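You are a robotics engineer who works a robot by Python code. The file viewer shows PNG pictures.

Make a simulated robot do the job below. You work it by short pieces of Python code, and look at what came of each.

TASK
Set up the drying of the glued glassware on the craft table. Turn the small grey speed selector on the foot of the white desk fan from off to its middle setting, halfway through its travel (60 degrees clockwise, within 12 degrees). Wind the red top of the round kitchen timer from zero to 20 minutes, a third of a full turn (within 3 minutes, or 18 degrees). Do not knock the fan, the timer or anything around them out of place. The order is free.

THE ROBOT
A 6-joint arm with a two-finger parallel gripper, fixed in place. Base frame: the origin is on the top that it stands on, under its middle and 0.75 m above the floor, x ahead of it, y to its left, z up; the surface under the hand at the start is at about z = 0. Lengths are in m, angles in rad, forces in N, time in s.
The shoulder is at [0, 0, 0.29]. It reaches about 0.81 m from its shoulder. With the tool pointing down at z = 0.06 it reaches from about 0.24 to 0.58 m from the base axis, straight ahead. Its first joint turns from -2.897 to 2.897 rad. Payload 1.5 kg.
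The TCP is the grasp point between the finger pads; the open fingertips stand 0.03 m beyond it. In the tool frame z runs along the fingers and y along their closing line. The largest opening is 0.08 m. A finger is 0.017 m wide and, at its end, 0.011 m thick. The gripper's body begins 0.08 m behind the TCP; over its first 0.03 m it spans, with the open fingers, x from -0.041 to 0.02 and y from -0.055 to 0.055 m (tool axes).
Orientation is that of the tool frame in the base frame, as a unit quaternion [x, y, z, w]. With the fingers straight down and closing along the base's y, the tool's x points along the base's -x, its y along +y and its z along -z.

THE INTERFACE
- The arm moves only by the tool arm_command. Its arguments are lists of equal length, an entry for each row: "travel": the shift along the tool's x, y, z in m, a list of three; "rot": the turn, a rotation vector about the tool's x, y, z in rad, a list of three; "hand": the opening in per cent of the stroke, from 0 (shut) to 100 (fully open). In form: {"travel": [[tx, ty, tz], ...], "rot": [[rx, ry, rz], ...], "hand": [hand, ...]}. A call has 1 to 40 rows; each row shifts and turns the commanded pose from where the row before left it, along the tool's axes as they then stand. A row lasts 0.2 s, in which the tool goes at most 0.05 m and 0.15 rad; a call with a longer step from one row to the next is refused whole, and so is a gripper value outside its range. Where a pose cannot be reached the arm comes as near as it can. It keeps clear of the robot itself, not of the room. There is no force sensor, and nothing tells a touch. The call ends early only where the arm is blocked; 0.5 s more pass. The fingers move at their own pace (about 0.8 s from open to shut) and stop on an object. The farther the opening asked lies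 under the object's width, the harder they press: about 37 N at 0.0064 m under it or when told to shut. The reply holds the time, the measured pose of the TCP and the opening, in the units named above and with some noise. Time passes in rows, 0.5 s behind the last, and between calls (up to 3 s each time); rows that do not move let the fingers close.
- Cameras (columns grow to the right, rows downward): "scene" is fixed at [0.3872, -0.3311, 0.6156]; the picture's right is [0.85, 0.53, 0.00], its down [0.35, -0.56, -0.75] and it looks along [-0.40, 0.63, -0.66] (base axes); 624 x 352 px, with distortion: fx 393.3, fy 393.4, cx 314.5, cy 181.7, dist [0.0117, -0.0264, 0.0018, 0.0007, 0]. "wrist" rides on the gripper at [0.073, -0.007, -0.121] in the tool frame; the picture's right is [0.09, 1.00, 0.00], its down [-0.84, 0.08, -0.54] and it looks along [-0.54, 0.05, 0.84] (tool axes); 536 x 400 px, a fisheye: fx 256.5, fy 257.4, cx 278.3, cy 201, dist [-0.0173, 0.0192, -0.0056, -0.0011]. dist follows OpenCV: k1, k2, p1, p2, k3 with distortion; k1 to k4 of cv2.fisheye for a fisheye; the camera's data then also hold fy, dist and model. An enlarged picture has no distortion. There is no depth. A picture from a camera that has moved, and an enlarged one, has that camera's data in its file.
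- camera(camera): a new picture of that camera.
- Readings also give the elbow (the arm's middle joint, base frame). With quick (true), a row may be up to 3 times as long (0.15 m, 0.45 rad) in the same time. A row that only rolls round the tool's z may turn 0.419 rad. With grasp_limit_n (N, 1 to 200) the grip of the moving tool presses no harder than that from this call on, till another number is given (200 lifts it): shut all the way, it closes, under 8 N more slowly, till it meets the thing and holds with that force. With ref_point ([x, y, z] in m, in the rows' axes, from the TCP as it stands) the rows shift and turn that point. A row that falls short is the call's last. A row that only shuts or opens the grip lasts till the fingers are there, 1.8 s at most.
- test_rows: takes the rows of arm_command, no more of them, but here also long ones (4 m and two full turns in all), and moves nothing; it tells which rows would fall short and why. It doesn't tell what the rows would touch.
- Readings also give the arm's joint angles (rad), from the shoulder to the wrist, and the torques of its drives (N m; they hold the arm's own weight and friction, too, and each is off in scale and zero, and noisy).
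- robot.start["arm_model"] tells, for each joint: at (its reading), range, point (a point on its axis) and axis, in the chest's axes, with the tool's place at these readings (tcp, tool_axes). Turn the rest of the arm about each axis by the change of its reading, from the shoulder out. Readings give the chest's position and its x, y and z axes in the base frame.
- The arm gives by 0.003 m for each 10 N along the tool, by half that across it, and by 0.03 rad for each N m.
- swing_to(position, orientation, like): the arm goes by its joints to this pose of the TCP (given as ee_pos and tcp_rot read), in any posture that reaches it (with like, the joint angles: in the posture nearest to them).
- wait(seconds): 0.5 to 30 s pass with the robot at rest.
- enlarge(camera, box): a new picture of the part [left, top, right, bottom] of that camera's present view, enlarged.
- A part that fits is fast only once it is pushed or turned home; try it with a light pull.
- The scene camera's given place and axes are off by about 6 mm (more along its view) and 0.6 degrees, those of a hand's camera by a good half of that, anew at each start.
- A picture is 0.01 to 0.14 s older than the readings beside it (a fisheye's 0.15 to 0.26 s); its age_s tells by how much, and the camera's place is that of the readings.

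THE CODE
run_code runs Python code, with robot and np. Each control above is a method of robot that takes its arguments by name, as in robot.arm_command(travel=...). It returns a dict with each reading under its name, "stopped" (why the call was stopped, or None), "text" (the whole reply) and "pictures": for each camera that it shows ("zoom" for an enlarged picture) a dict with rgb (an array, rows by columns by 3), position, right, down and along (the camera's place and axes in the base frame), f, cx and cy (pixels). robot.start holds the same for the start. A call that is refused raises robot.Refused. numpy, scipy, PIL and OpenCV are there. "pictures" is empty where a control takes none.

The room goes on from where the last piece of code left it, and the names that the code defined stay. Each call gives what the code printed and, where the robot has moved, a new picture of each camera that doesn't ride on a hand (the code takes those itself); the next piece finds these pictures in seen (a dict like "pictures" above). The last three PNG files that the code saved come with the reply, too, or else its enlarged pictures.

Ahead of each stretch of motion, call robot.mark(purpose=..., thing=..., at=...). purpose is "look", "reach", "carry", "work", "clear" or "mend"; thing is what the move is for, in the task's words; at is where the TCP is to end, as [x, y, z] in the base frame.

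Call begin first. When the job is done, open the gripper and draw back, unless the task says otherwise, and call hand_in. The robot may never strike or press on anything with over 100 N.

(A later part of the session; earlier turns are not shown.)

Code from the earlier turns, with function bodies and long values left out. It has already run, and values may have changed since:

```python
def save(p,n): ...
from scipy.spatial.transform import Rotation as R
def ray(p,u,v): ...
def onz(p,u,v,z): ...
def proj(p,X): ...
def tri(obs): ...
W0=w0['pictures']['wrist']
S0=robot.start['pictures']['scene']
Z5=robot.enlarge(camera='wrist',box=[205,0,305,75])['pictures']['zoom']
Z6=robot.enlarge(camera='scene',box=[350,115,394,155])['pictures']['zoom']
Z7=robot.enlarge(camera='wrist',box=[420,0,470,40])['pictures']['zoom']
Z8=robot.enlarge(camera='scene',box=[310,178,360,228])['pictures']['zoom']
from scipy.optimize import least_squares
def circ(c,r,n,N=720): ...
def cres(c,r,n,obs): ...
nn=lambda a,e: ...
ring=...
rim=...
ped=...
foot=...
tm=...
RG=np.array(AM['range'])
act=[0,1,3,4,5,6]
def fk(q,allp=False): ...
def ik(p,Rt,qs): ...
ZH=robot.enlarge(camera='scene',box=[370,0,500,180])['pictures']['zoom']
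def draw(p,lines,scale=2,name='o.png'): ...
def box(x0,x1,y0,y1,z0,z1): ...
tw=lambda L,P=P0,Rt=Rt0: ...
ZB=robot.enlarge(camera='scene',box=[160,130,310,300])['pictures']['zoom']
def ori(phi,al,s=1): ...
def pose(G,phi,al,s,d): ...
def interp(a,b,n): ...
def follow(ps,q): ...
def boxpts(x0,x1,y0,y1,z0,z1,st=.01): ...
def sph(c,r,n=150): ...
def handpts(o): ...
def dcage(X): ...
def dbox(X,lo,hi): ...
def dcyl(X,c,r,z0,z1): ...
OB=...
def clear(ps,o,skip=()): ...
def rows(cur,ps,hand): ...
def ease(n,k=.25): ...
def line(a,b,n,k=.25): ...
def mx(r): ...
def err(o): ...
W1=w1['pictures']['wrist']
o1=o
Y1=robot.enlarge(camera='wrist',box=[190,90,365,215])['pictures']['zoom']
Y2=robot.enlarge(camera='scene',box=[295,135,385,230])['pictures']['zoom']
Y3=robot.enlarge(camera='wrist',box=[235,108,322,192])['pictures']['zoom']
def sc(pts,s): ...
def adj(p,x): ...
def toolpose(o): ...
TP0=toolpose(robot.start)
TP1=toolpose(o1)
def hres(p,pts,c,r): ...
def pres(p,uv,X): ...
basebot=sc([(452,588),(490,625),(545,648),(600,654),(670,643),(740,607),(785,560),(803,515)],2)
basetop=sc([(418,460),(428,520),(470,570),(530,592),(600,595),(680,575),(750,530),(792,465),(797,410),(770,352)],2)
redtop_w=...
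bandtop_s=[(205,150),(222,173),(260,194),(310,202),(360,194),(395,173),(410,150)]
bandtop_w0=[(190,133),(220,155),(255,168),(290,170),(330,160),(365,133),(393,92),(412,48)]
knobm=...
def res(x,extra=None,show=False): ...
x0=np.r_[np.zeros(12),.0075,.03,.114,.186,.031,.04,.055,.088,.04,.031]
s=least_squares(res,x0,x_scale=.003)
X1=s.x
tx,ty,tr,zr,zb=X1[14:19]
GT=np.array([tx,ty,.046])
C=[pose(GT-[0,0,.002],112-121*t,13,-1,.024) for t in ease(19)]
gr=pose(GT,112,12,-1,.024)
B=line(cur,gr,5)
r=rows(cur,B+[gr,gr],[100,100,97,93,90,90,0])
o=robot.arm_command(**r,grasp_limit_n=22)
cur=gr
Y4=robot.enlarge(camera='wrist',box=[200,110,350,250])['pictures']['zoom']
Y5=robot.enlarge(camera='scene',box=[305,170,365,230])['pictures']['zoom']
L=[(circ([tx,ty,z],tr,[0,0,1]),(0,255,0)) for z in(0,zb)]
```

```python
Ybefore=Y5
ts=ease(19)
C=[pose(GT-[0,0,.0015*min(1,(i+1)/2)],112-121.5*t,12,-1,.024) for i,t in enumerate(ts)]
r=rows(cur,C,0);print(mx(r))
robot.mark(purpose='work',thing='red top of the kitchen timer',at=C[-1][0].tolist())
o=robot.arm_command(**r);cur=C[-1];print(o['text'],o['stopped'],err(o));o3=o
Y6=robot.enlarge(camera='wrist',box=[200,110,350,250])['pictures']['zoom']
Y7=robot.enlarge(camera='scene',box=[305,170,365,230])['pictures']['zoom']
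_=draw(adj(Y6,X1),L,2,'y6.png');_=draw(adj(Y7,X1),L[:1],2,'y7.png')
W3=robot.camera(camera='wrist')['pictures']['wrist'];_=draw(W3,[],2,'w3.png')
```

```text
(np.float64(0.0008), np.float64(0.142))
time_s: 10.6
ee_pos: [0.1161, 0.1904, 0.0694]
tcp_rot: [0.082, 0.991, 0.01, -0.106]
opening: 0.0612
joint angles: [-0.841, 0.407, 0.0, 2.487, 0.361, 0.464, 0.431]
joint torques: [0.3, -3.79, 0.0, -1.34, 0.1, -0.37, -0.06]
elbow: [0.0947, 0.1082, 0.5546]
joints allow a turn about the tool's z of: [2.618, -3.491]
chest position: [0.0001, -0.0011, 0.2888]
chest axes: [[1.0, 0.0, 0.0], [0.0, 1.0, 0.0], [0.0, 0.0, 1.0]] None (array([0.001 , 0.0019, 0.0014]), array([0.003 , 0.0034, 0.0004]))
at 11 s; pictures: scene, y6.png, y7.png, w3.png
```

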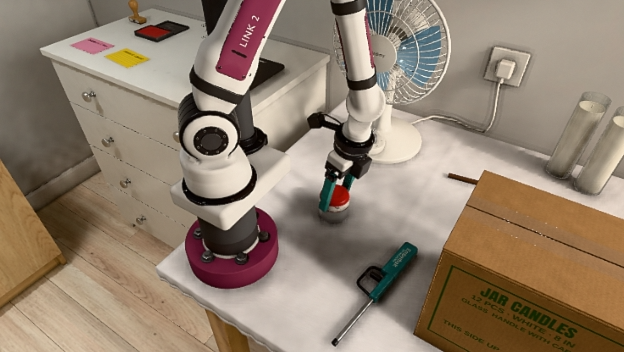

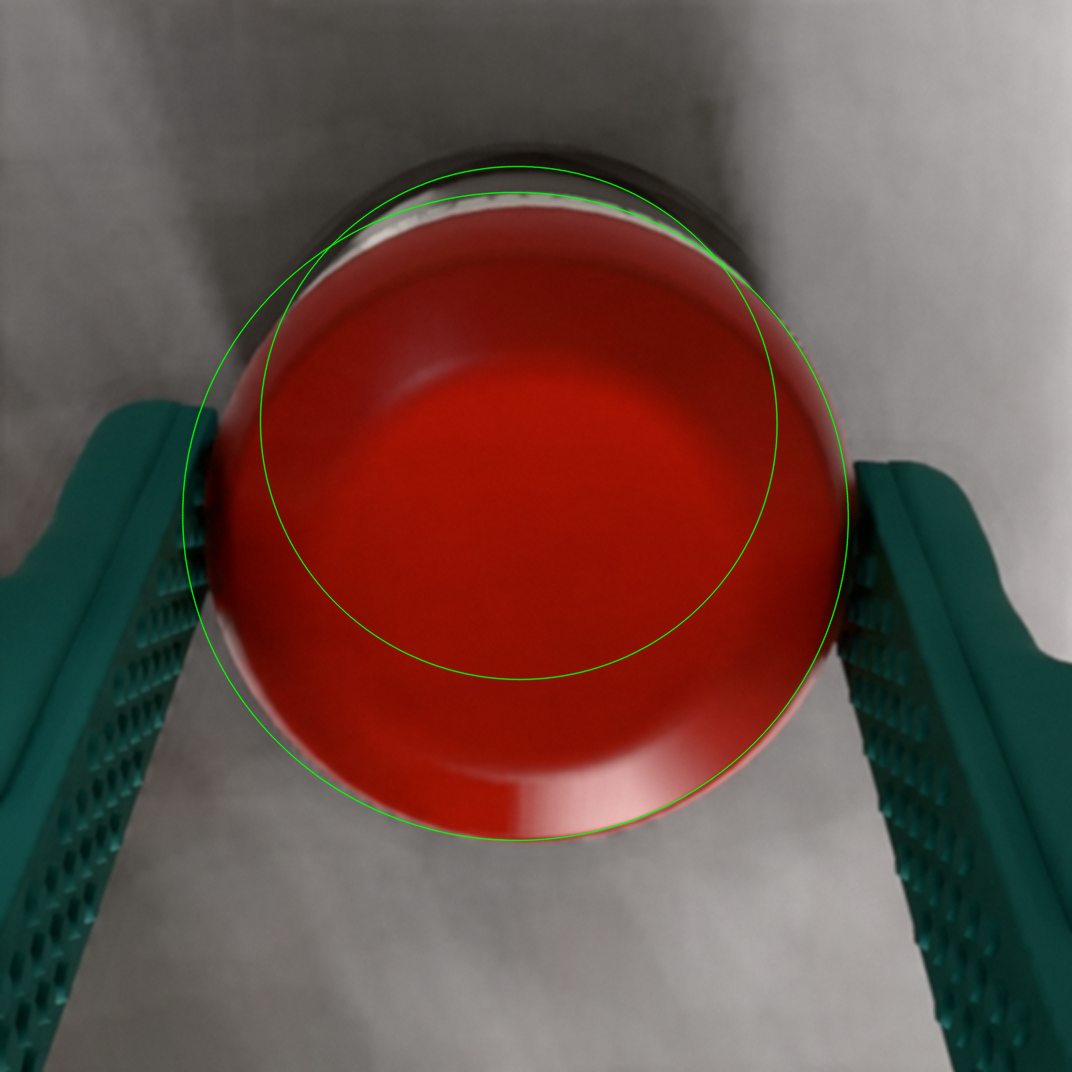

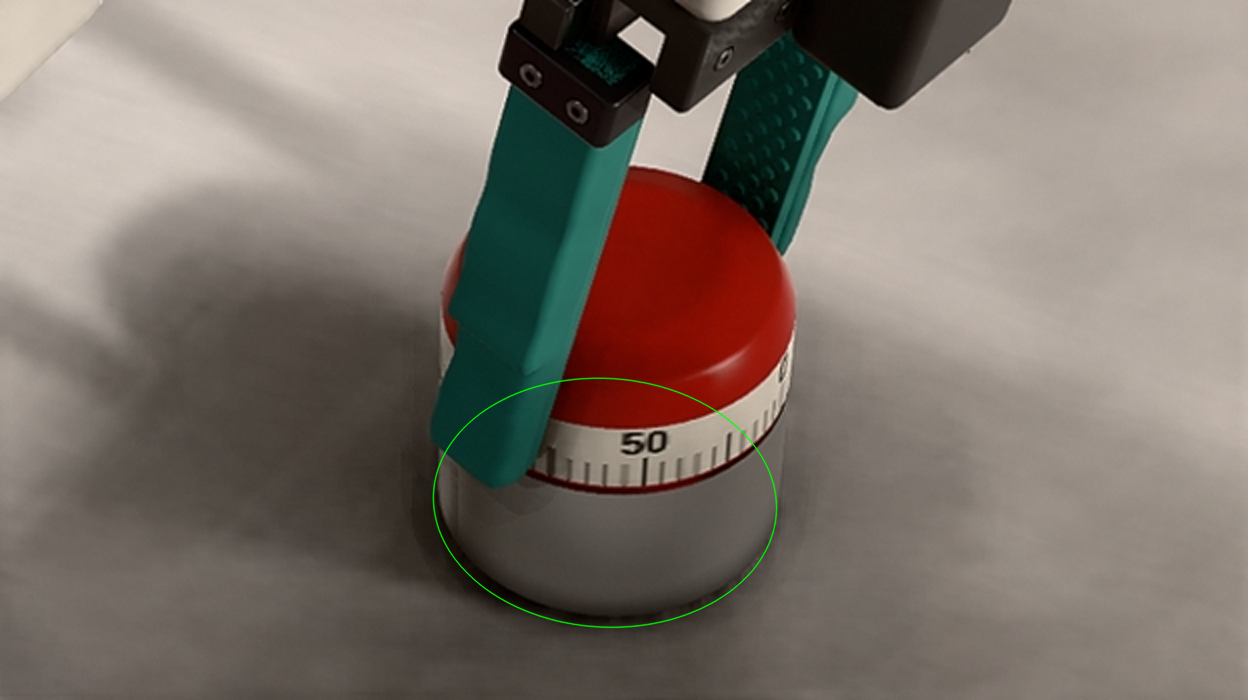

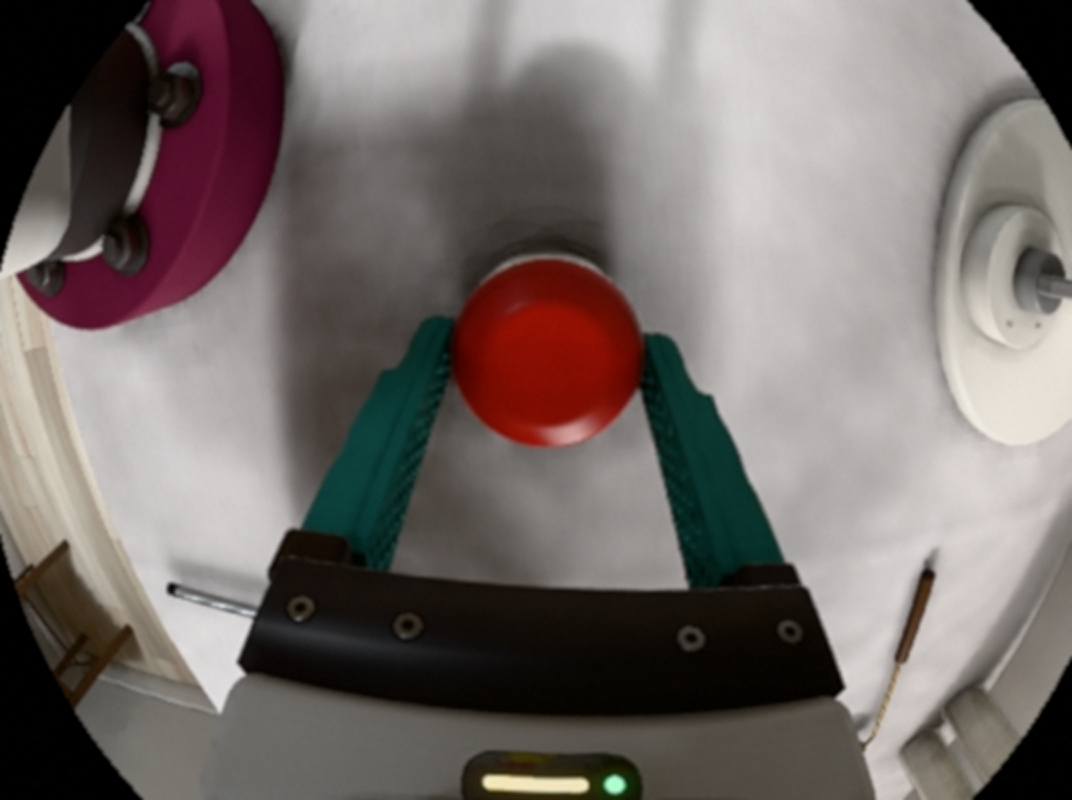

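```python
Y8=robot.enlarge(camera='scene',box=[328,192,358,222])['pictures']['zoom'];_=draw(Y8,[],2,'y8.png')
Y9=robot.enlarge(camera='wrist',box=[280,120,330,170])['pictures']['zoom'];_=draw(Y9,[],1.5,'y9.png')
K3=robot.enlarge(camera='wrist',box=[490,115,536,172])['pictures']['zoom'];_=draw(K3,[],2,'k3.png')
```

```text
at 11 s; pictures: y8.png, y9.png, k3.png
```

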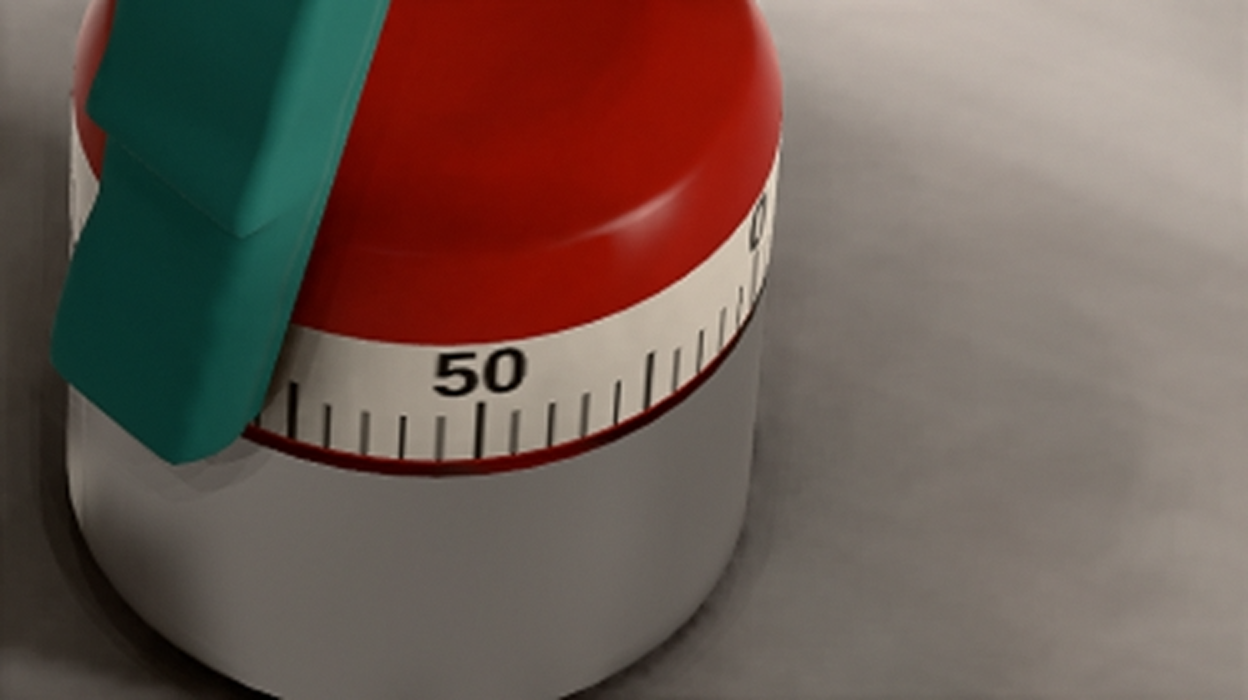

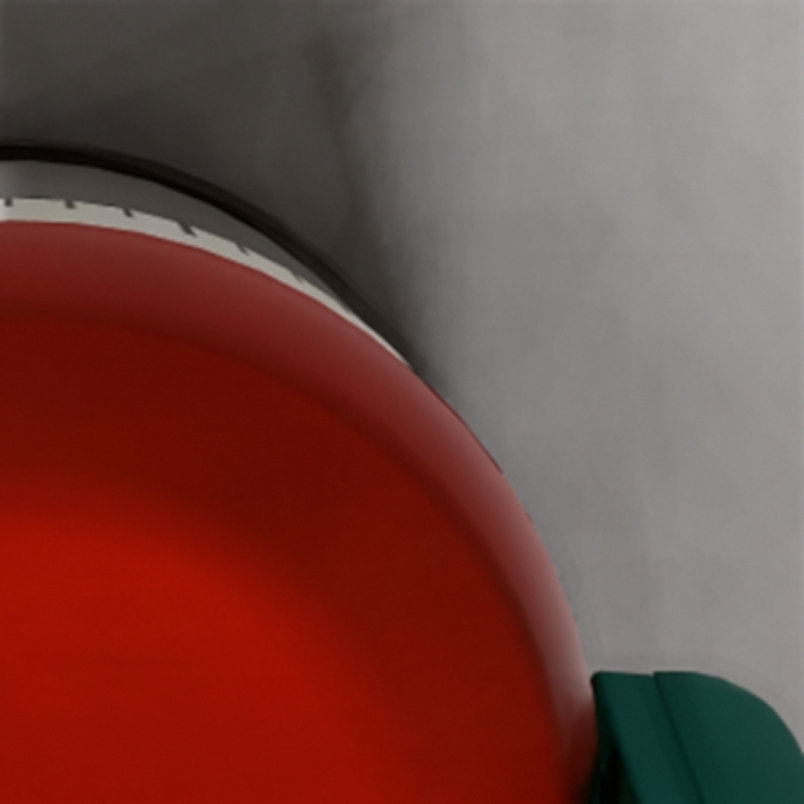

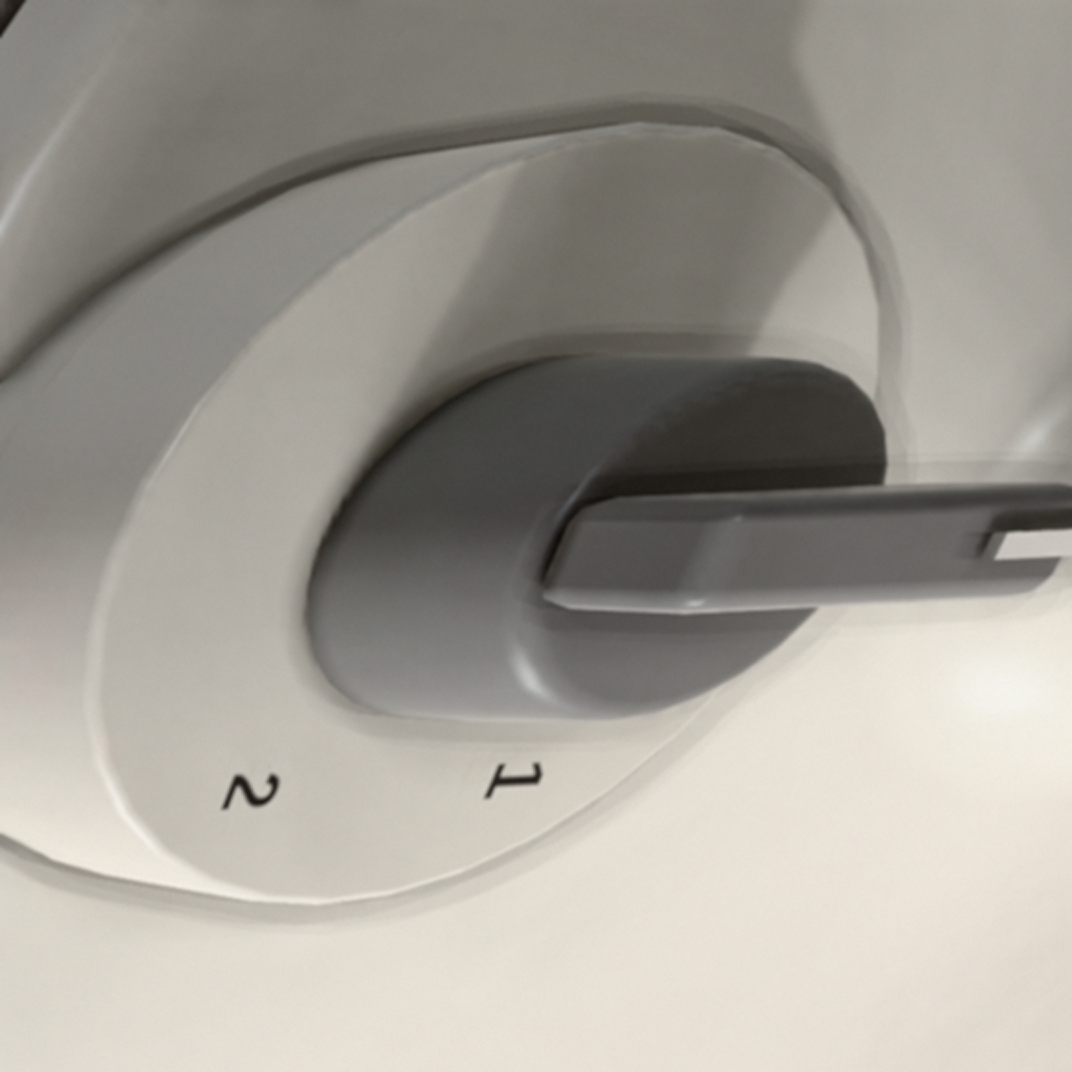

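```python
adj0=adj
WP=[W0['position'],W1['position'],K3['position']]
def adjn(p,x):
    q=adj0(p,x)
    for i,w in enumerate(WP):
        if np.linalg.norm(np.array(p['position'])-w)<1e-4 and len(x)>=22+6*(i+1):
            d=x[22+6*i:28+6*i];q['position']=q['position']+d[:3];Rr=R.from_rotvec(d[3:]).as_matrix()
            for k in('right','down','along'):q[k]=Rr@q[k]
    return q
KO={'ptrnear':[(Z6,(320,133)),(Z7,(333,216)),(K3,sc([(1001,545)],2)[0])],
    '1':[(Z6,(393,224)),(Z7,(199,400)),(K3,sc([(515,780)],2)[0])],
    '2':[(Z6,(352,271)),(Z7,(99,384)),(K3,sc([(251,790)],2)[0])],
    'ptrfar':[(Z6,(333,119)),(Z7,(375,219))]}
fing_w=sc([(174,595),(181,717),(863,651),(836,768)],2)
def res2(x,show=False,extra=None):
    A=lambda p:adjn(p,x);r={}
    r['prior']=np.r_[x[:3]/[.005,.005,.009],x[3:6]/.009,x[6:9]/.003,x[9:12]/.006]
    nz=x[22:].reshape(-1,6);r['nz']=(nz/[.0005,.0005,.0005,.002,.002,.002]).ravel()
    w,tz,tx,ty,tr,zr,zb,br,bz,rr=x[12:22]
    F=lambda P,L:np.array(L)@P[1].T+P[0]
    r['fw']=pres(adj0(Y1,x),fing_w,F(TP1,[[w,-.04,tz],[-w,-.04,tz],[w,.04,tz],[-w,.04,tz]]))/.003
    r['fs1']=pres(A(Y2),sc([(447,286),(755,323)],2),F(TP1,[[w,.04,tz],[w,-.04,tz]]))/.0015
    r['fs0']=pres(A(ZH),sc([(903,823),(952,836)],3),F(TP0,[[w,.04,tz],[-w,.04,tz]]))/.0015
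    r['tz']=np.array([(tz-.03)/.001])
    r['base']=np.r_[hres(A(ZB),basebot,np.array([0,0,0.]),br),hres(A(ZB),basetop,np.array([0,0,bz]),br)]/.002
    r['tim']=np.r_[hres(A(Z8),tm[0][1],np.array([tx,ty,zr]),tr),hres(A(Z5),tm[1][1],np.array([tx,ty,zr]),tr),
        hres(A(Z8),bandtop_s,np.array([tx,ty,zb]),tr),hres(A(Z5),bandtop_w0,np.array([tx,ty,zb]),tr),hres(A(Y3),redtop_w,np.array([tx,ty,zb+.002]),rr)]/.0015
    r['rr']=np.array([(rr-tr)/.0005])
    k=[]
    for n,ob in KO.items():
        X,_=tri([(A(p),*uv) for p,uv in ob])
        for p,uv in ob:k+=list(pres(A(p),[uv],X)*np.cos(np.arctan(np.hypot(uv[0]-p['cx'],uv[1]-p['cy'])/p['f']))**1.5/.0008)
    r['knob']=np.array(k)
    if extra:r.update(extra(x))
    if show:print({k:(round(float(np.sqrt(np.mean(v**2))),2)) for k,v in r.items()})
    return np.concatenate(list(r.values()))
s=least_squares(res2,np.r_[X1,np.zeros(18)],x_scale=.003);X2=s.x;res2(X2,True);print(X2[:6],X2[6:12],X2[12:22])
for n,ob in KO.items():print(n,tri([(adjn(p,X2),*uv) for p,uv in ob]))
A2=lambda obs:[(adjn(p,X2),pts) for p,pts in obs]
for o_ in (ring,rim):
    s=least_squares(lambda x:cres(x[:3],x[3],nn(x[4],x[5]),A2(o_)),[.09,.42,.27,.1,-1.5,0.01],diff_step=1e-3);print(s.x,np.degrees(s.x[4:]),np.abs(s.fun).max())
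ped2=ped+[(K3,sc([(640,124),(760,148),(850,220),(720,690),(600,795),(450,875),(320,903),(180,860),(105,750),(100,610),(190,420),(330,270),(480,175)],2))]
kb=[(Z6,[(247,226),(262,244),(300,255),(335,250),(355,234)]),(Z7,[(185,355),(150,345),(134,310),(140,255),(170,200),(215,162)]),(K3,sc([(370,710),(320,670),(307,610),(335,515),(400,432),(480,378)],2))]
for nm,ob in(('ped',ped2),('knob bottom',kb),('foot',foot)):
    s=least_squares(lambda x:np.concatenate([hres(p,pts,x[:3],x[3]) for p,pts in A2(ob)]),[.08,.42,.035,.03]);print(nm,s.x,np.abs(s.fun).max())
```

```text
{'prior': 0.69, 'nz': 1.12, 'fw': 1.17, 'fs1': 0.61, 'fs0': 0.58, 'tz': 1.36, 'base': 0.36, 'tim': 0.3, 'rr': 1.43, 'knob': 0.36}
[-0.0006 -0.0002  0.0127 -0.0065  0.0042 -0.0017] [ 0.0031 -0.0021 -0.0013  0.0023 -0.0047 -0.0039] [0.008  0.0314 0.1116 0.1884 0.0311 0.0346 0.0496 0.085  0.0431 0.0304]
ptrnear (array([0.0838, 0.4219, 0.0655]), [np.float64(0.00010756162490383467), np.float64(0.00013305267413200848), np.float64(0.00015471146315009507)])
1 (array([0.1059, 0.4291, 0.0389]), [np.float64(0.000112738631021216), np.float64(0.00013423881335351232), np.float64(0.00015175661704878827)])
2 (array([0.1053, 0.4038, 0.0384]), [np.float64(0.0001512459092331067), np.float64(4.4432486765416946e-05), np.float64(0.00016575171776748792)])
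ptrfar (array([0.0829, 0.4322, 0.0639]), [np.float64(4.970797312109582e-05), np.float64(4.9707973121089064e-05)])
[ 0.0824  0.4075  0.2627  0.0836 -1.5694  0.0132] [-89.9206   0.7563] 0.0020339879545361156
[ 0.0845  0.4463  0.2666  0.132  -1.5283  0.0893] [-87.567    5.1167] 0.00201602169752341
ped [0.0837 0.4159 0.039  0.033 ] 0.0021671621200862684
knob bottom [0.0834 0.4163 0.04   0.0158] 0.001086941618835974
foot [0.082  0.4853 0.006  0.1051] 0.007222869245265502
at 11 s; pictures: none, as the robot has not moved
```

```python
prof=np.array([(.392,0),(.393,.042),(.402,.084),(.416,.114),(.435,.132),(.46,.132),(.49,.11),(.51,.05)])
pr=np.concatenate([np.linspace(prof[i],prof[i+1],12) for i in range(len(prof)-1)]);CG=np.array([.083,.264])
GK=np.array([.0835,.416,.053]);GT=np.array([.1115,.1895,.046])
qT=np.array(o3['joint angles'])
def allik(p,Rt):
    sol=[]
    for a in(-2,0,2):
        for b in(-.8,.8):
            for c in(-2,0,2):
                q,e=ik(p,Rt,np.array([-1.2,.6,0,2.2,a,b,c]));q=(q+np.pi)%(2*np.pi)-np.pi
                if e<1e-4 and q[3]>0 and not any(np.abs(q-s_).max()<.02 for s_ in sol):sol.append(q)
    return sol
for s_ in(1,-1):
 for ph0 in(-60,-45,-90):
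  for al in(40,45,50,55):
    ps=[pose(GK,ph,al,s_,.024) for ph in np.linspace(ph0,ph0-60,13)]
    txt=''
    for q in allik(*ps[0]):
        b,e=follow(ps,q)
        if (b[:,act]>=RG[act,0]).all() and (b[:,act]<=RG[act,1]).all():txt+=' %s->%s'%(b[0][act].round(2),b[-1][act].round(2))
    print(s_,ph0,al,clear(ps,.035),txt)
```

```text
1 -60 40 {'cage': (0.014, 'body'), 'timer': (0.046, 'cam'), 'table': (0.043, 'fing')}  [-1.04  0.68  2.16 -1.25 -0.7   0.65]->[-1.56  0.63  2.34  0.81 -0.64  0.  ]
1 -60 45 {'cage': (0.023, 'body'), 'timer': (0.031, 'cam'), 'table': (0.043, 'fing')}  [-1.    0.72  2.18 -1.13 -0.82  0.54]->[-1.59  0.67  2.38  0.81 -0.83  0.15]
1 -60 50 {'cage': (0.032, 'body'), 'plate': (0.055, 'wrist'), 'timer': (0.016, 'cam'), 'table': (0.043, 'fing')}  [-0.95  0.77  2.2  -1.04 -0.95  0.47]->[-1.62  0.73  2.41  0.84 -1.02  0.27]
1 -60 55 {'cage': (0.042, 'body'), 'plate': (0.038, 'wrist'), 'timer': (0.004, 'cam'), 'table': (0.043, 'fing')}  [-0.91  0.83  2.2  -0.97 -1.08  0.43]->[-1.65  0.8   2.43  0.9  -1.21  0.39]
1 -45 40 {'cage': (0.005, 'body'), 'timer': (0.046, 'cam'), 'table': (0.043, 'fing')}  [-1.    0.74  2.   -1.63 -0.83  0.84]->[-1.41  0.61  2.39  0.29 -0.65  0.14]
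1 -45 45 {'cage': (0.013, 'body'), 'timer': (0.031, 'cam'), 'table': (0.043, 'fing')}  [-0.95  0.78  2.   -1.52 -0.92  0.75]->[-1.42  0.66  2.44  0.34 -0.86  0.22]
1 -45 50 {'cage': (0.022, 'body'), 'plate': (0.055, 'wrist'), 'timer': (0.016, 'cam'), 'table': (0.043, 'fing')}  [-0.91  0.83  2.   -1.44 -1.02  0.69]->[-1.43  0.72  2.47  0.4  -1.09  0.3 ]
1 -45 55 {'cage': (0.03, 'body'), 'plate': (0.038, 'wrist'), 'timer': (0.004, 'cam'), 'table': (0.043, 'fing')}  [-0.88  0.88  1.99 -1.37 -1.13  0.64]->[-1.43  0.8   2.5   0.48 -1.31  0.39]
1 -90 40 {'cage': (-0.005, 'body'), 'timer': (0.047, 'cam'), 'table': (0.043, 'fing')}  [-1.26  0.62  2.37 -0.22 -0.64  0.25]->[-1.73  0.71  2.08  1.84 -0.75 -0.36]
1 -90 45 {'cage': (0.003, 'body'), 'timer': (0.032, 'cam'), 'table': (0.043, 'fing')}  [-1.24  0.66  2.42 -0.13 -0.85  0.25]->[-1.78  0.75  2.1   1.79 -0.86 -0.2 ]
1 -90 50 {'cage': (0.011, 'body'), 'plate': (0.055, 'wrist'), 'timer': (0.018, 'cam'), 'table': (0.043, 'fing')}  [-1.22  0.72  2.45 -0.06 -1.06  0.27]->[-1.82  0.8   2.1   1.77 -0.97 -0.06]
1 -90 55 {'cage': (0.02, 'body'), 'plate': (0.038, 'wrist'), 'timer': (0.007, 'cam'), 'table': (0.043, 'fing')}  [-1.2   0.8   2.48  0.01 -1.27  0.3 ]->[-1.86  0.85  2.1   1.77 -1.09  0.06]
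-1 -60 40 {'cage': (-0.016, 'cam'), 'table': (0.043, 'fing')} 
-1 -60 45 {'cage': (-0.002, 'cam'), 'table': (0.043, 'fing')}  [-1.    0.72  2.18 -1.13 -0.82 -2.6 ]->[-1.59  0.67  2.38  0.81 -0.83 -3.  ]
-1 -60 50 {'cage': (0.012, 'cam'), 'plate': (0.054, 'wrist'), 'table': (0.043, 'fing')}  [-0.95  0.77  2.2  -1.04 -0.95 -2.67]->[-1.62  0.73  2.41  0.84 -1.02 -2.87]
-1 -60 55 {'cage': (0.026, 'cam'), 'plate': (0.039, 'wrist'), 'table': (0.043, 'fing')}  [-0.91  0.83  2.2  -0.97 -1.08 -2.71]->[-1.65  0.8   2.43  0.9  -1.21 -2.75]
-1 -45 40 {'cage': (-0.014, 'cam'), 'table': (0.043, 'fing')}  [-1.    0.74  2.   -1.63 -0.83 -2.3 ]->[-1.41  0.61  2.39  0.29 -0.65 -3.  ]
-1 -45 45 {'cage': (-0.002, 'cam'), 'table': (0.043, 'fing')}  [-0.95  0.78  2.   -1.52 -0.92 -2.39]->[-1.42  0.66  2.44  0.34 -0.86 -2.92]
-1 -45 50 {'cage': (0.011, 'cam'), 'plate': (0.054, 'wrist'), 'table': (0.043, 'fing')}  [-0.91  0.83  2.   -1.44 -1.02 -2.45]->[-1.43  0.72  2.47  0.4  -1.09 -2.84]
-1 -45 55 {'cage': (0.023, 'cam'), 'plate': (0.039, 'wrist'), 'table': (0.043, 'fing')}  [-0.88  0.88  1.99 -1.37 -1.13 -2.5 ]->[-1.43  0.8   2.5   0.48 -1.31 -2.75]
-1 -90 40 {'cage': (-0.03, 'cam'), 'table': (0.043, 'fing')} 
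-1 -90 45 {'cage': (-0.021, 'cam'), 'table': (0.043, 'fing')} 
-1 -90 50 {'cage': (-0.011, 'cam'), 'plate': (0.054, 'wrist'), 'table': (0.043, 'fing')} 
-1 -90 55 {'cage': (-0.002, 'cam'), 'plate': (0.039, 'wrist'), 'table': (0.043, 'fing')}
at 11 s; pictures: none, as the robot has not moved
```

```python
OB['foot']=lambda X:dcyl(X,[.083,.47],.11,0,.025);OB['knob']=lambda X:dcyl(X,GK,.033,0,.066)
preK=pose(GK,-60,46,1,.08)
qK=[q for q in allik(*preK) if q[5]<0 and abs(q[4])<2][0];print(qK,preK[0])
for lift in([0,0,.045],[.01,.01,.05],[.015,.025,.055]):
    up=(cur[0]+lift,cur[1]);qU,e=ik(*up,qT)
    path=[fk(qU+(qK-qU)*t) for t in np.linspace(0,1,30)]
    print(lift,qU[act],clear(path,.08))
print(np.array([p for p,_ in path])[::3])
```

```text
[-0.866   0.5756  0.      2.2726 -1.2984 -0.868   0.6411] [0.1123 0.3662 0.1086]
[0, 0, 0.045] [-0.846   0.2297  2.4753  0.1593  0.6659  0.5499] {'cage': (0.048, 'fing'), 'plate': (0.039, 'fing'), 'timer': (0.018, 'fing'), 'foot': (0.051, 'fing'), 'knob': (0.021, 'fing')}
[0.01, 0.01, 0.05] [-0.8427  0.2437  2.4188  0.1255  0.7137  0.5582] {'cage': (0.048, 'fing'), 'plate': (0.05, 'fing'), 'timer': (0.021, 'fing'), 'foot': (0.051, 'fing'), 'knob': (0.021, 'fing')}
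[0.015, 0.025, 0.055] [-0.8657  0.2608  2.3595  0.1021  0.7572  0.5853] {'cage': (0.048, 'fing'), 'timer': (0.024, 'fing'), 'foot': (0.051, 'fing'), 'knob': (0.02, 'fing')}
[[0.1301 0.2135 0.123 ]
 [0.1685 0.2149 0.1109]
 [0.202  0.2262 0.1045]
 [0.2274 0.246  0.102 ]
 [0.242  0.272  0.102 ]
 [0.2442 0.3009 0.103 ]
 [0.2336 0.3288 0.1042]
 [0.2112 0.352  0.1052]
 [0.1789 0.3668 0.106 ]
 [0.14   0.3706 0.1072]]
at 11 s; pictures: none, as the robot has not moved
```

```python
S0a=adj0(S0,X2)
print('box corners',onz(S0a,415,334,0),[onz(S0a,484,171,z) for z in(.18,.2,.22)],onz(S0a,443,249,.2))
rel=(cur[0]+[0,0,.0015],cur[1])
up=(rel[0]-.052*cur[1][:,2],cur[1])
ps=[cur]+line(rel,up,5)
r=rows(cur,ps,96);print(mx(r))
robot.mark(purpose='clear',thing='red top of the kitchen timer',at=up[0].tolist())
o=robot.arm_command(**r);cur=up;print(o['text'],o['stopped'],err(o));o4=o
Y10=robot.enlarge(camera='scene',box=[305,170,365,230])['pictures']['zoom'];_=draw(adj(Y10,X1),L[:1],2,'y10.png')
K4=robot.enlarge(camera='wrist',box=[465,115,515,170])['pictures']['zoom'];_=draw(K4,[],2,'k4.png')
W4=robot.camera(camera='wrist')['pictures']['wrist'];_=draw(W4,[],2,'w4.png')
```

```text
box corners [0.3568 0.0262 0.    ] [array([0.3565, 0.2556, 0.18  ]), array([0.3577, 0.2285, 0.2   ]), array([0.3589, 0.2014, 0.22  ])] [0.3531 0.0402 0.2   ]
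(np.float64(0.0132), np.float64(0.0))
time_s: 12.4
ee_pos: [0.1274, 0.1867, 0.1207]
tcp_rot: [0.082, 0.991, 0.01, -0.106]
opening: 0.0768
joint angles: [-0.801, 0.222, 0.0, 2.45, 0.127, 0.71, 0.515]
joint torques: [0.23, -4.55, 0.27, -2.51, 0.03, 0.2, -0.01]
elbow: [0.0679, 0.0702, 0.5749]
joints allow a turn about the tool's z of: [2.443, -3.491]
chest position: [0.0001, -0.0011, 0.2888]
chest axes: [[1.0, 0.0, 0.0], [0.0, 1.0, 0.0], [0.0, 0.0, 1.0]] None (array([ 0.0017, -0.0001,  0.0004]), array([0.003 , 0.0034, 0.0004]))
at 12 s; pictures: scene, y10.png, k4.png, w4.png
```

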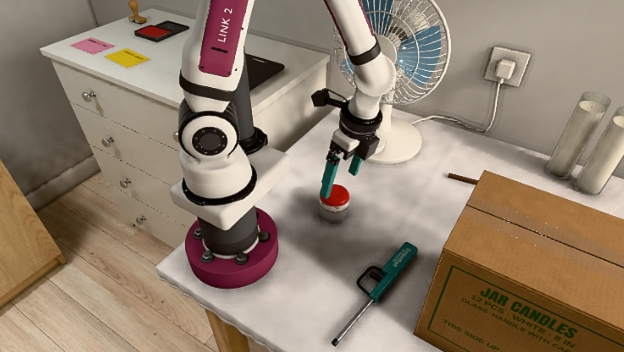

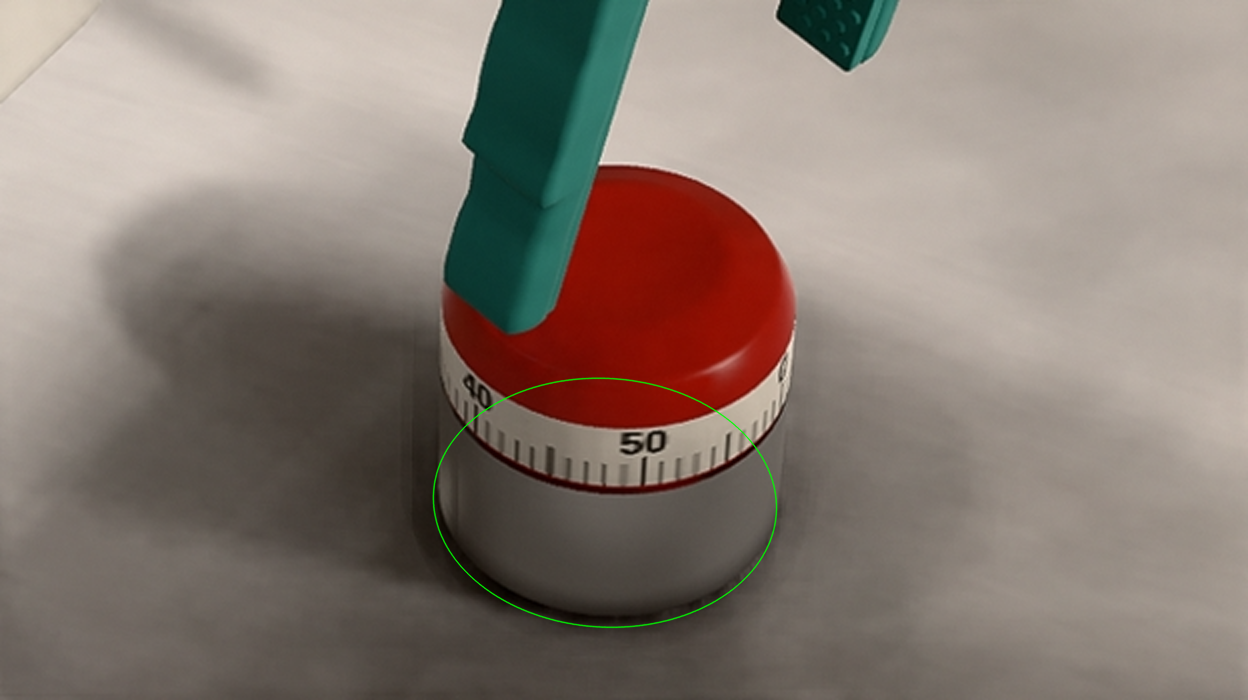

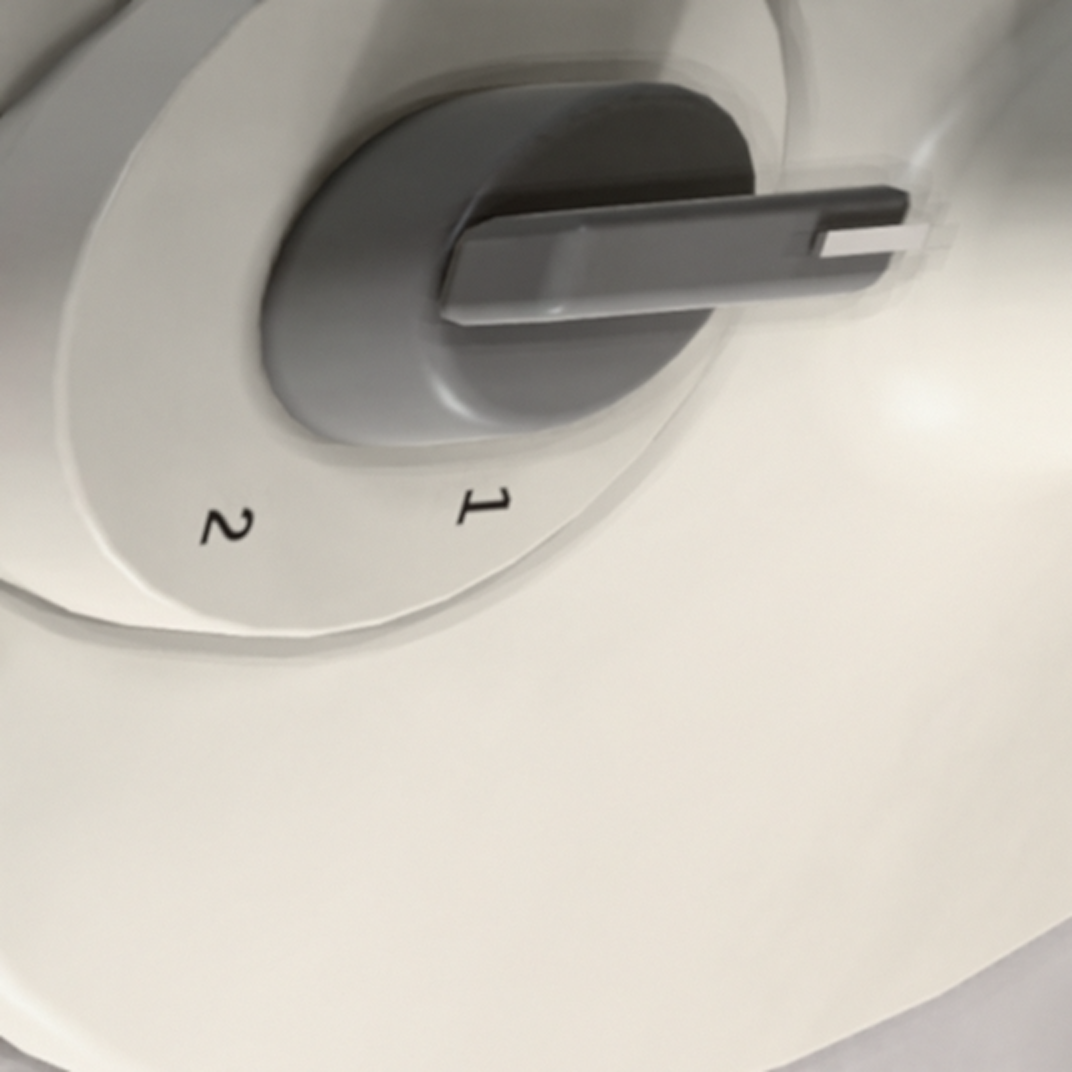

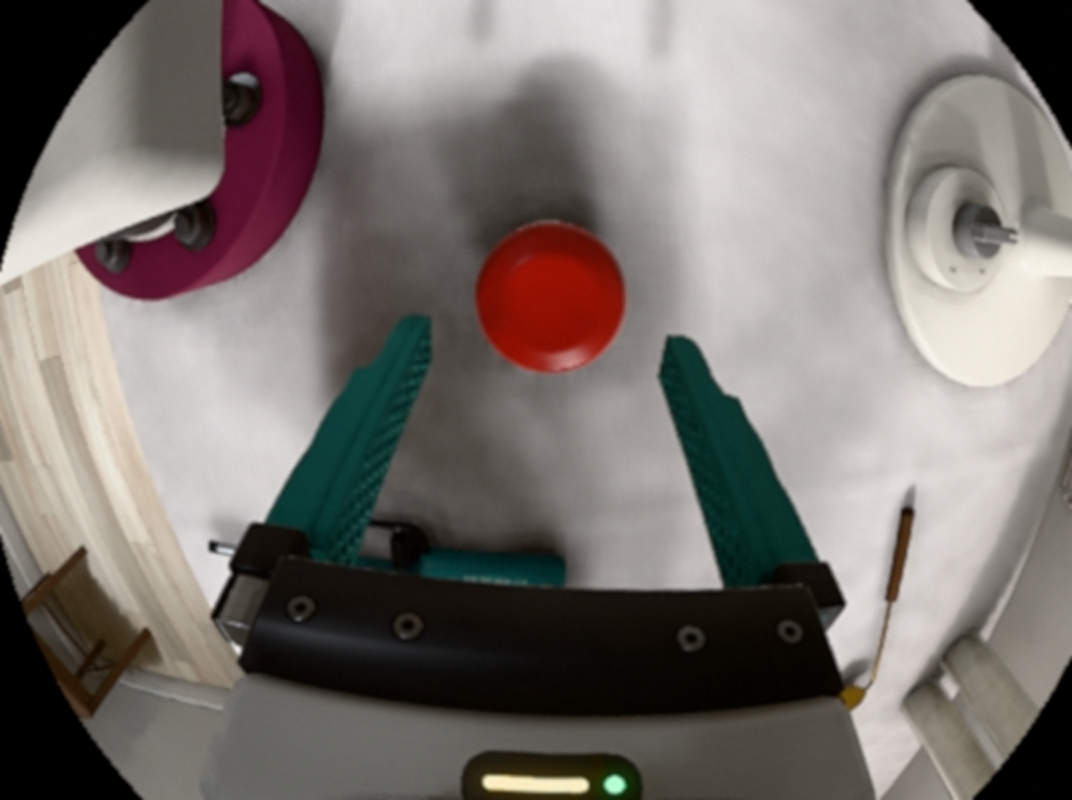

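```python
OB['box']=lambda X:dbox(X,[.35,0,0],[.7,.245,.21])
qU=np.array(o4['joint angles'])
path=[fk(qU+(qK-qU)*t) for t in np.linspace(0,1,30)];c=clear(path,.078);print(c)
assert min(v[0] for v in c.values())>.015
robot.mark(purpose='reach',thing='speed selector of the desk fan',at=preK[0].tolist())
o=robot.swing_to(position=preK[0].tolist(),orientation=R.from_matrix(preK[1]).as_quat().tolist(),like=qK.tolist());cur=preK
print(o['text'],o['stopped'],err(o));o5=o
W5=robot.camera(camera='wrist')['pictures']['wrist'];_=draw(W5,[],2,'w5.png')
u,v=proj(adj0(W5,X2),GK)[0];print(u,v)
K5=robot.enlarge(camera='wrist',box=[int(u-45),int(v-45),int(u+45),int(v+45)])['pictures']['zoom'];_=draw(K5,[],2,'k5.png')
K5s=robot.enlarge(camera='scene',box=[330,70,450,190])['pictures']['zoom'];_=draw(K5s,[],2,'k5s.png')
```

```text
{'cage': (0.048, 'fing'), 'plate': (0.049, 'fing'), 'timer': (0.027, 'fing'), 'box': (0.057, 'fing'), 'foot': (0.052, 'fing'), 'knob': (0.021, 'fing')}
time_s: 14.4
ee_pos: [0.1134, 0.3658, 0.1082]
tcp_rot: [0.797, -0.461, -0.337, -0.197]
opening: 0.0768
joint angles: [-0.864, 0.576, 0.0, 2.278, -1.292, -0.864, 0.628]
joint torques: [0.27, -6.71, 0.07, -2.05, 0.16, -0.47, 0.0]
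elbow: [0.1237, 0.1454, 0.5258]
chest position: [0.0001, -0.0011, 0.2888]
chest axes: [[1.0, 0.0, 0.0], [0.0, 1.0, 0.0], [0.0, 0.0, 1.0]] None (array([ 0.0011, -0.0004, -0.0004]), array([ 0.0009, -0.0033, -0.003 ]))
275.45286759885806 148.53617527269887
at 14 s; pictures: scene, w5.png, k5.png, k5s.png
```

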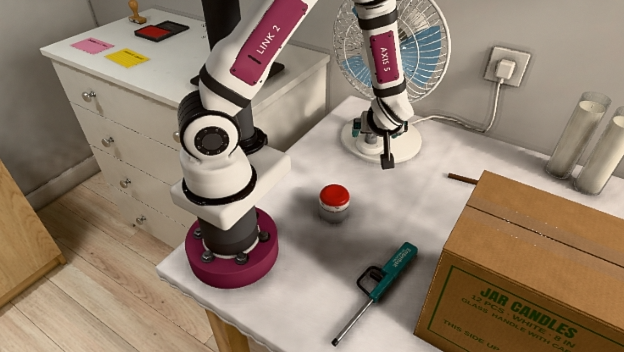

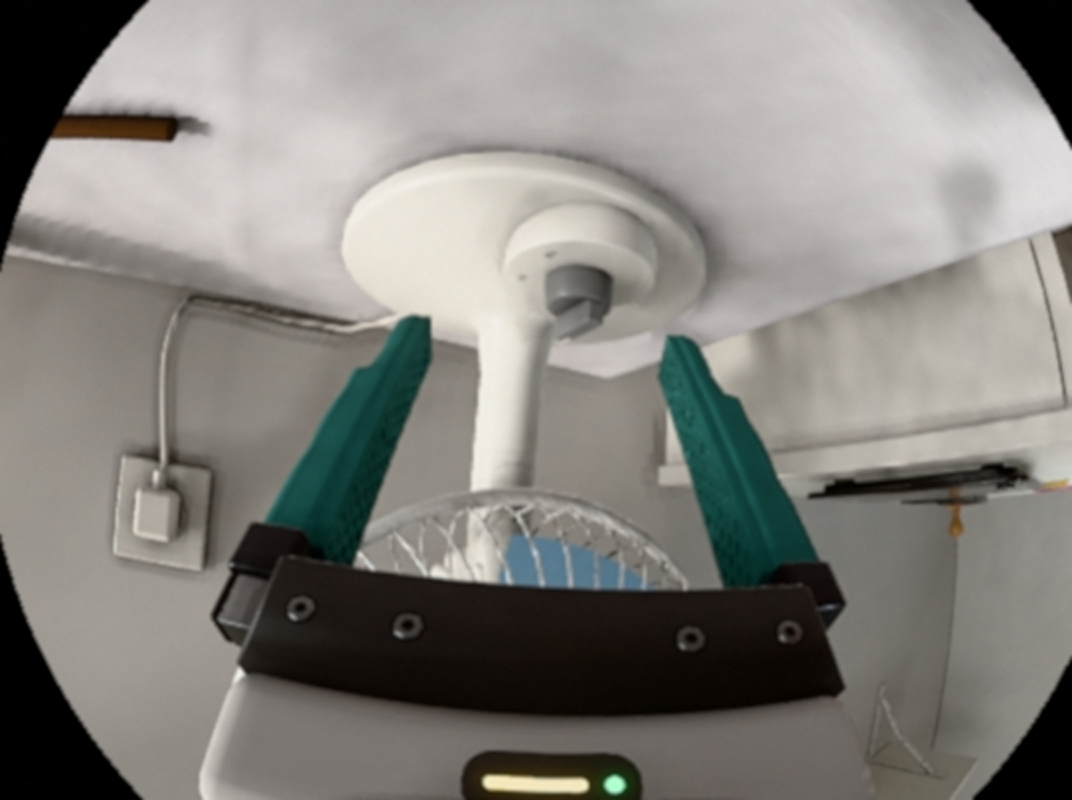

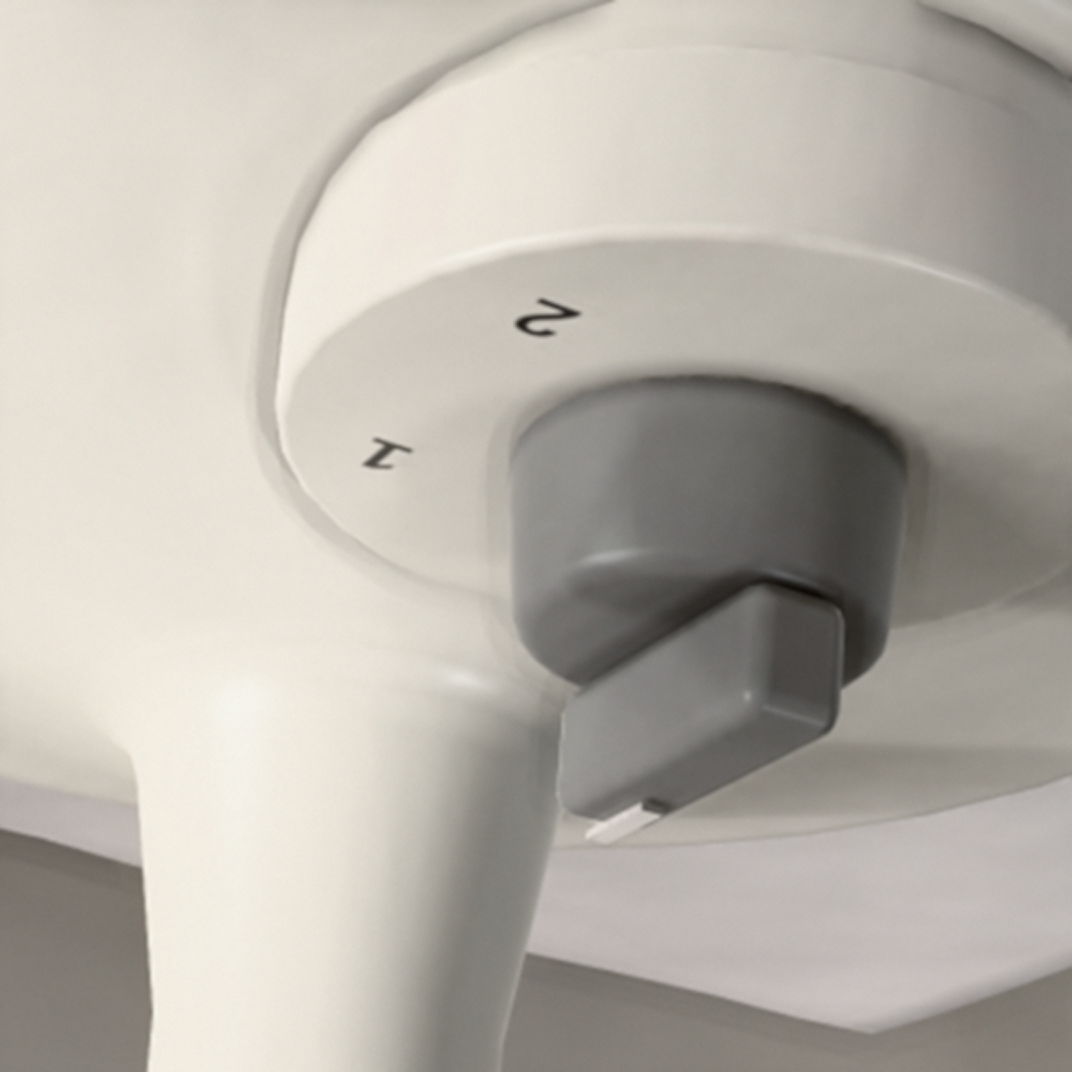

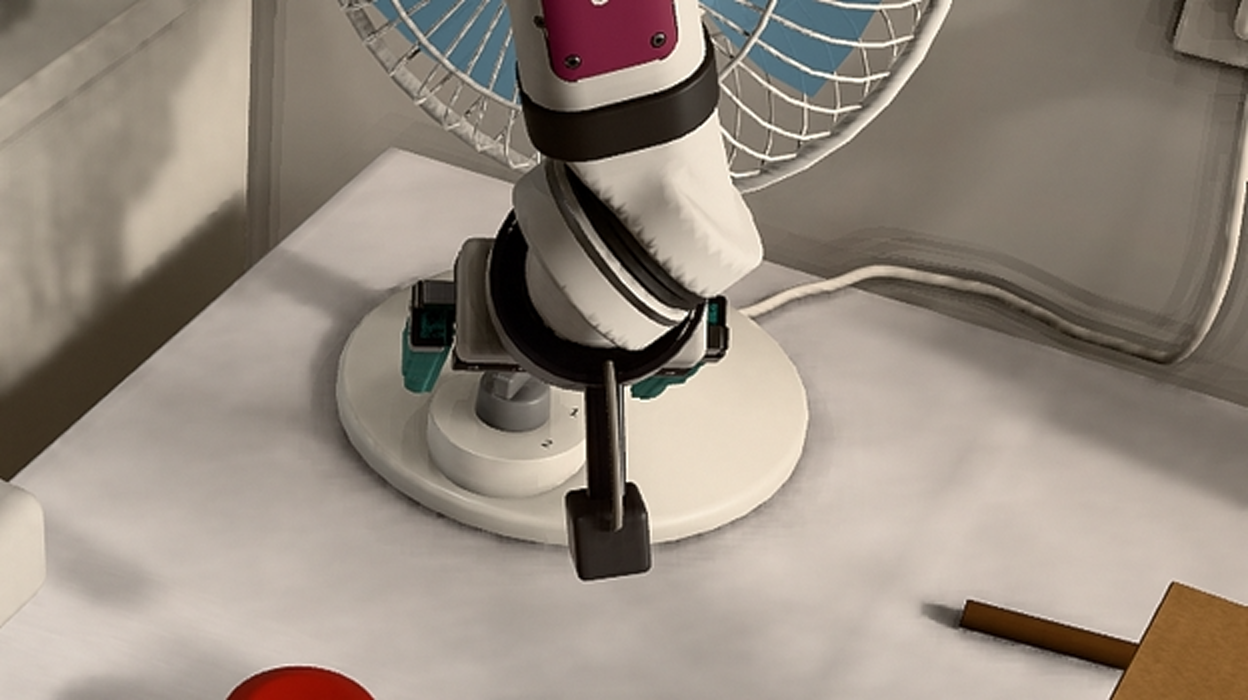

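```python
w=robot.camera(camera='wrist');W5b=w['pictures']['wrist'];print({a:b for a,b in W5b.items() if a!='rgb'});print({a:b for a,b in W5.items() if a in('position','along','age_s')})
_=draw(W5b,[(circ([.0835,.416,.039],.033,[0,0,1]),(0,255,0))],2,'w5.png')
K5b=robot.enlarge(camera='wrist',box=[240,100,330,190])['pictures']['zoom'];_=draw(K5b,[],2,'k5.png')
print(K5['cx'],K5['cy'],K5['f'],K5b['cx'],K5b['cy'],K5b['f'])
for P_,uv in((K5,(548,318)),):print(proj(adj0(K5,X2),[[.1053,.4038,.0384],[.1059,.4291,.0389]])*2,proj(adj0(K5b,X2),[[.1053,.4038,.0384],[.1059,.4291,.0389]])*2)
```

```text
{'position': array([0.1864, 0.2501, 0.1396]), 'right': array([-0.83  , -0.5534, -0.0695]), 'down': array([-0.1678,  0.1289,  0.9773]), 'along': array([-0.5319,  0.8229, -0.1999]), 'f': 256.5, 'cx': 278.3, 'cy': 201.0, 'fy': 257.4, 'dist': array([-0.0173,  0.0192, -0.0056, -0.0011]), 'model': 'fisheye', 'age_s': 0.256}
{'position': array([0.1864, 0.2501, 0.1396]), 'along': array([-0.5319,  0.8229, -0.1999]), 'age_s': 0.256}
287.9 580.3 1428.2 227.3 596.6 1416.7
[[386.1571 219.8841]
 [209.5555 359.8558]] [[266.4841 260.0588]
 [ 91.3045 398.9035]]
at 14 s; pictures: w5.png, k5.png
```

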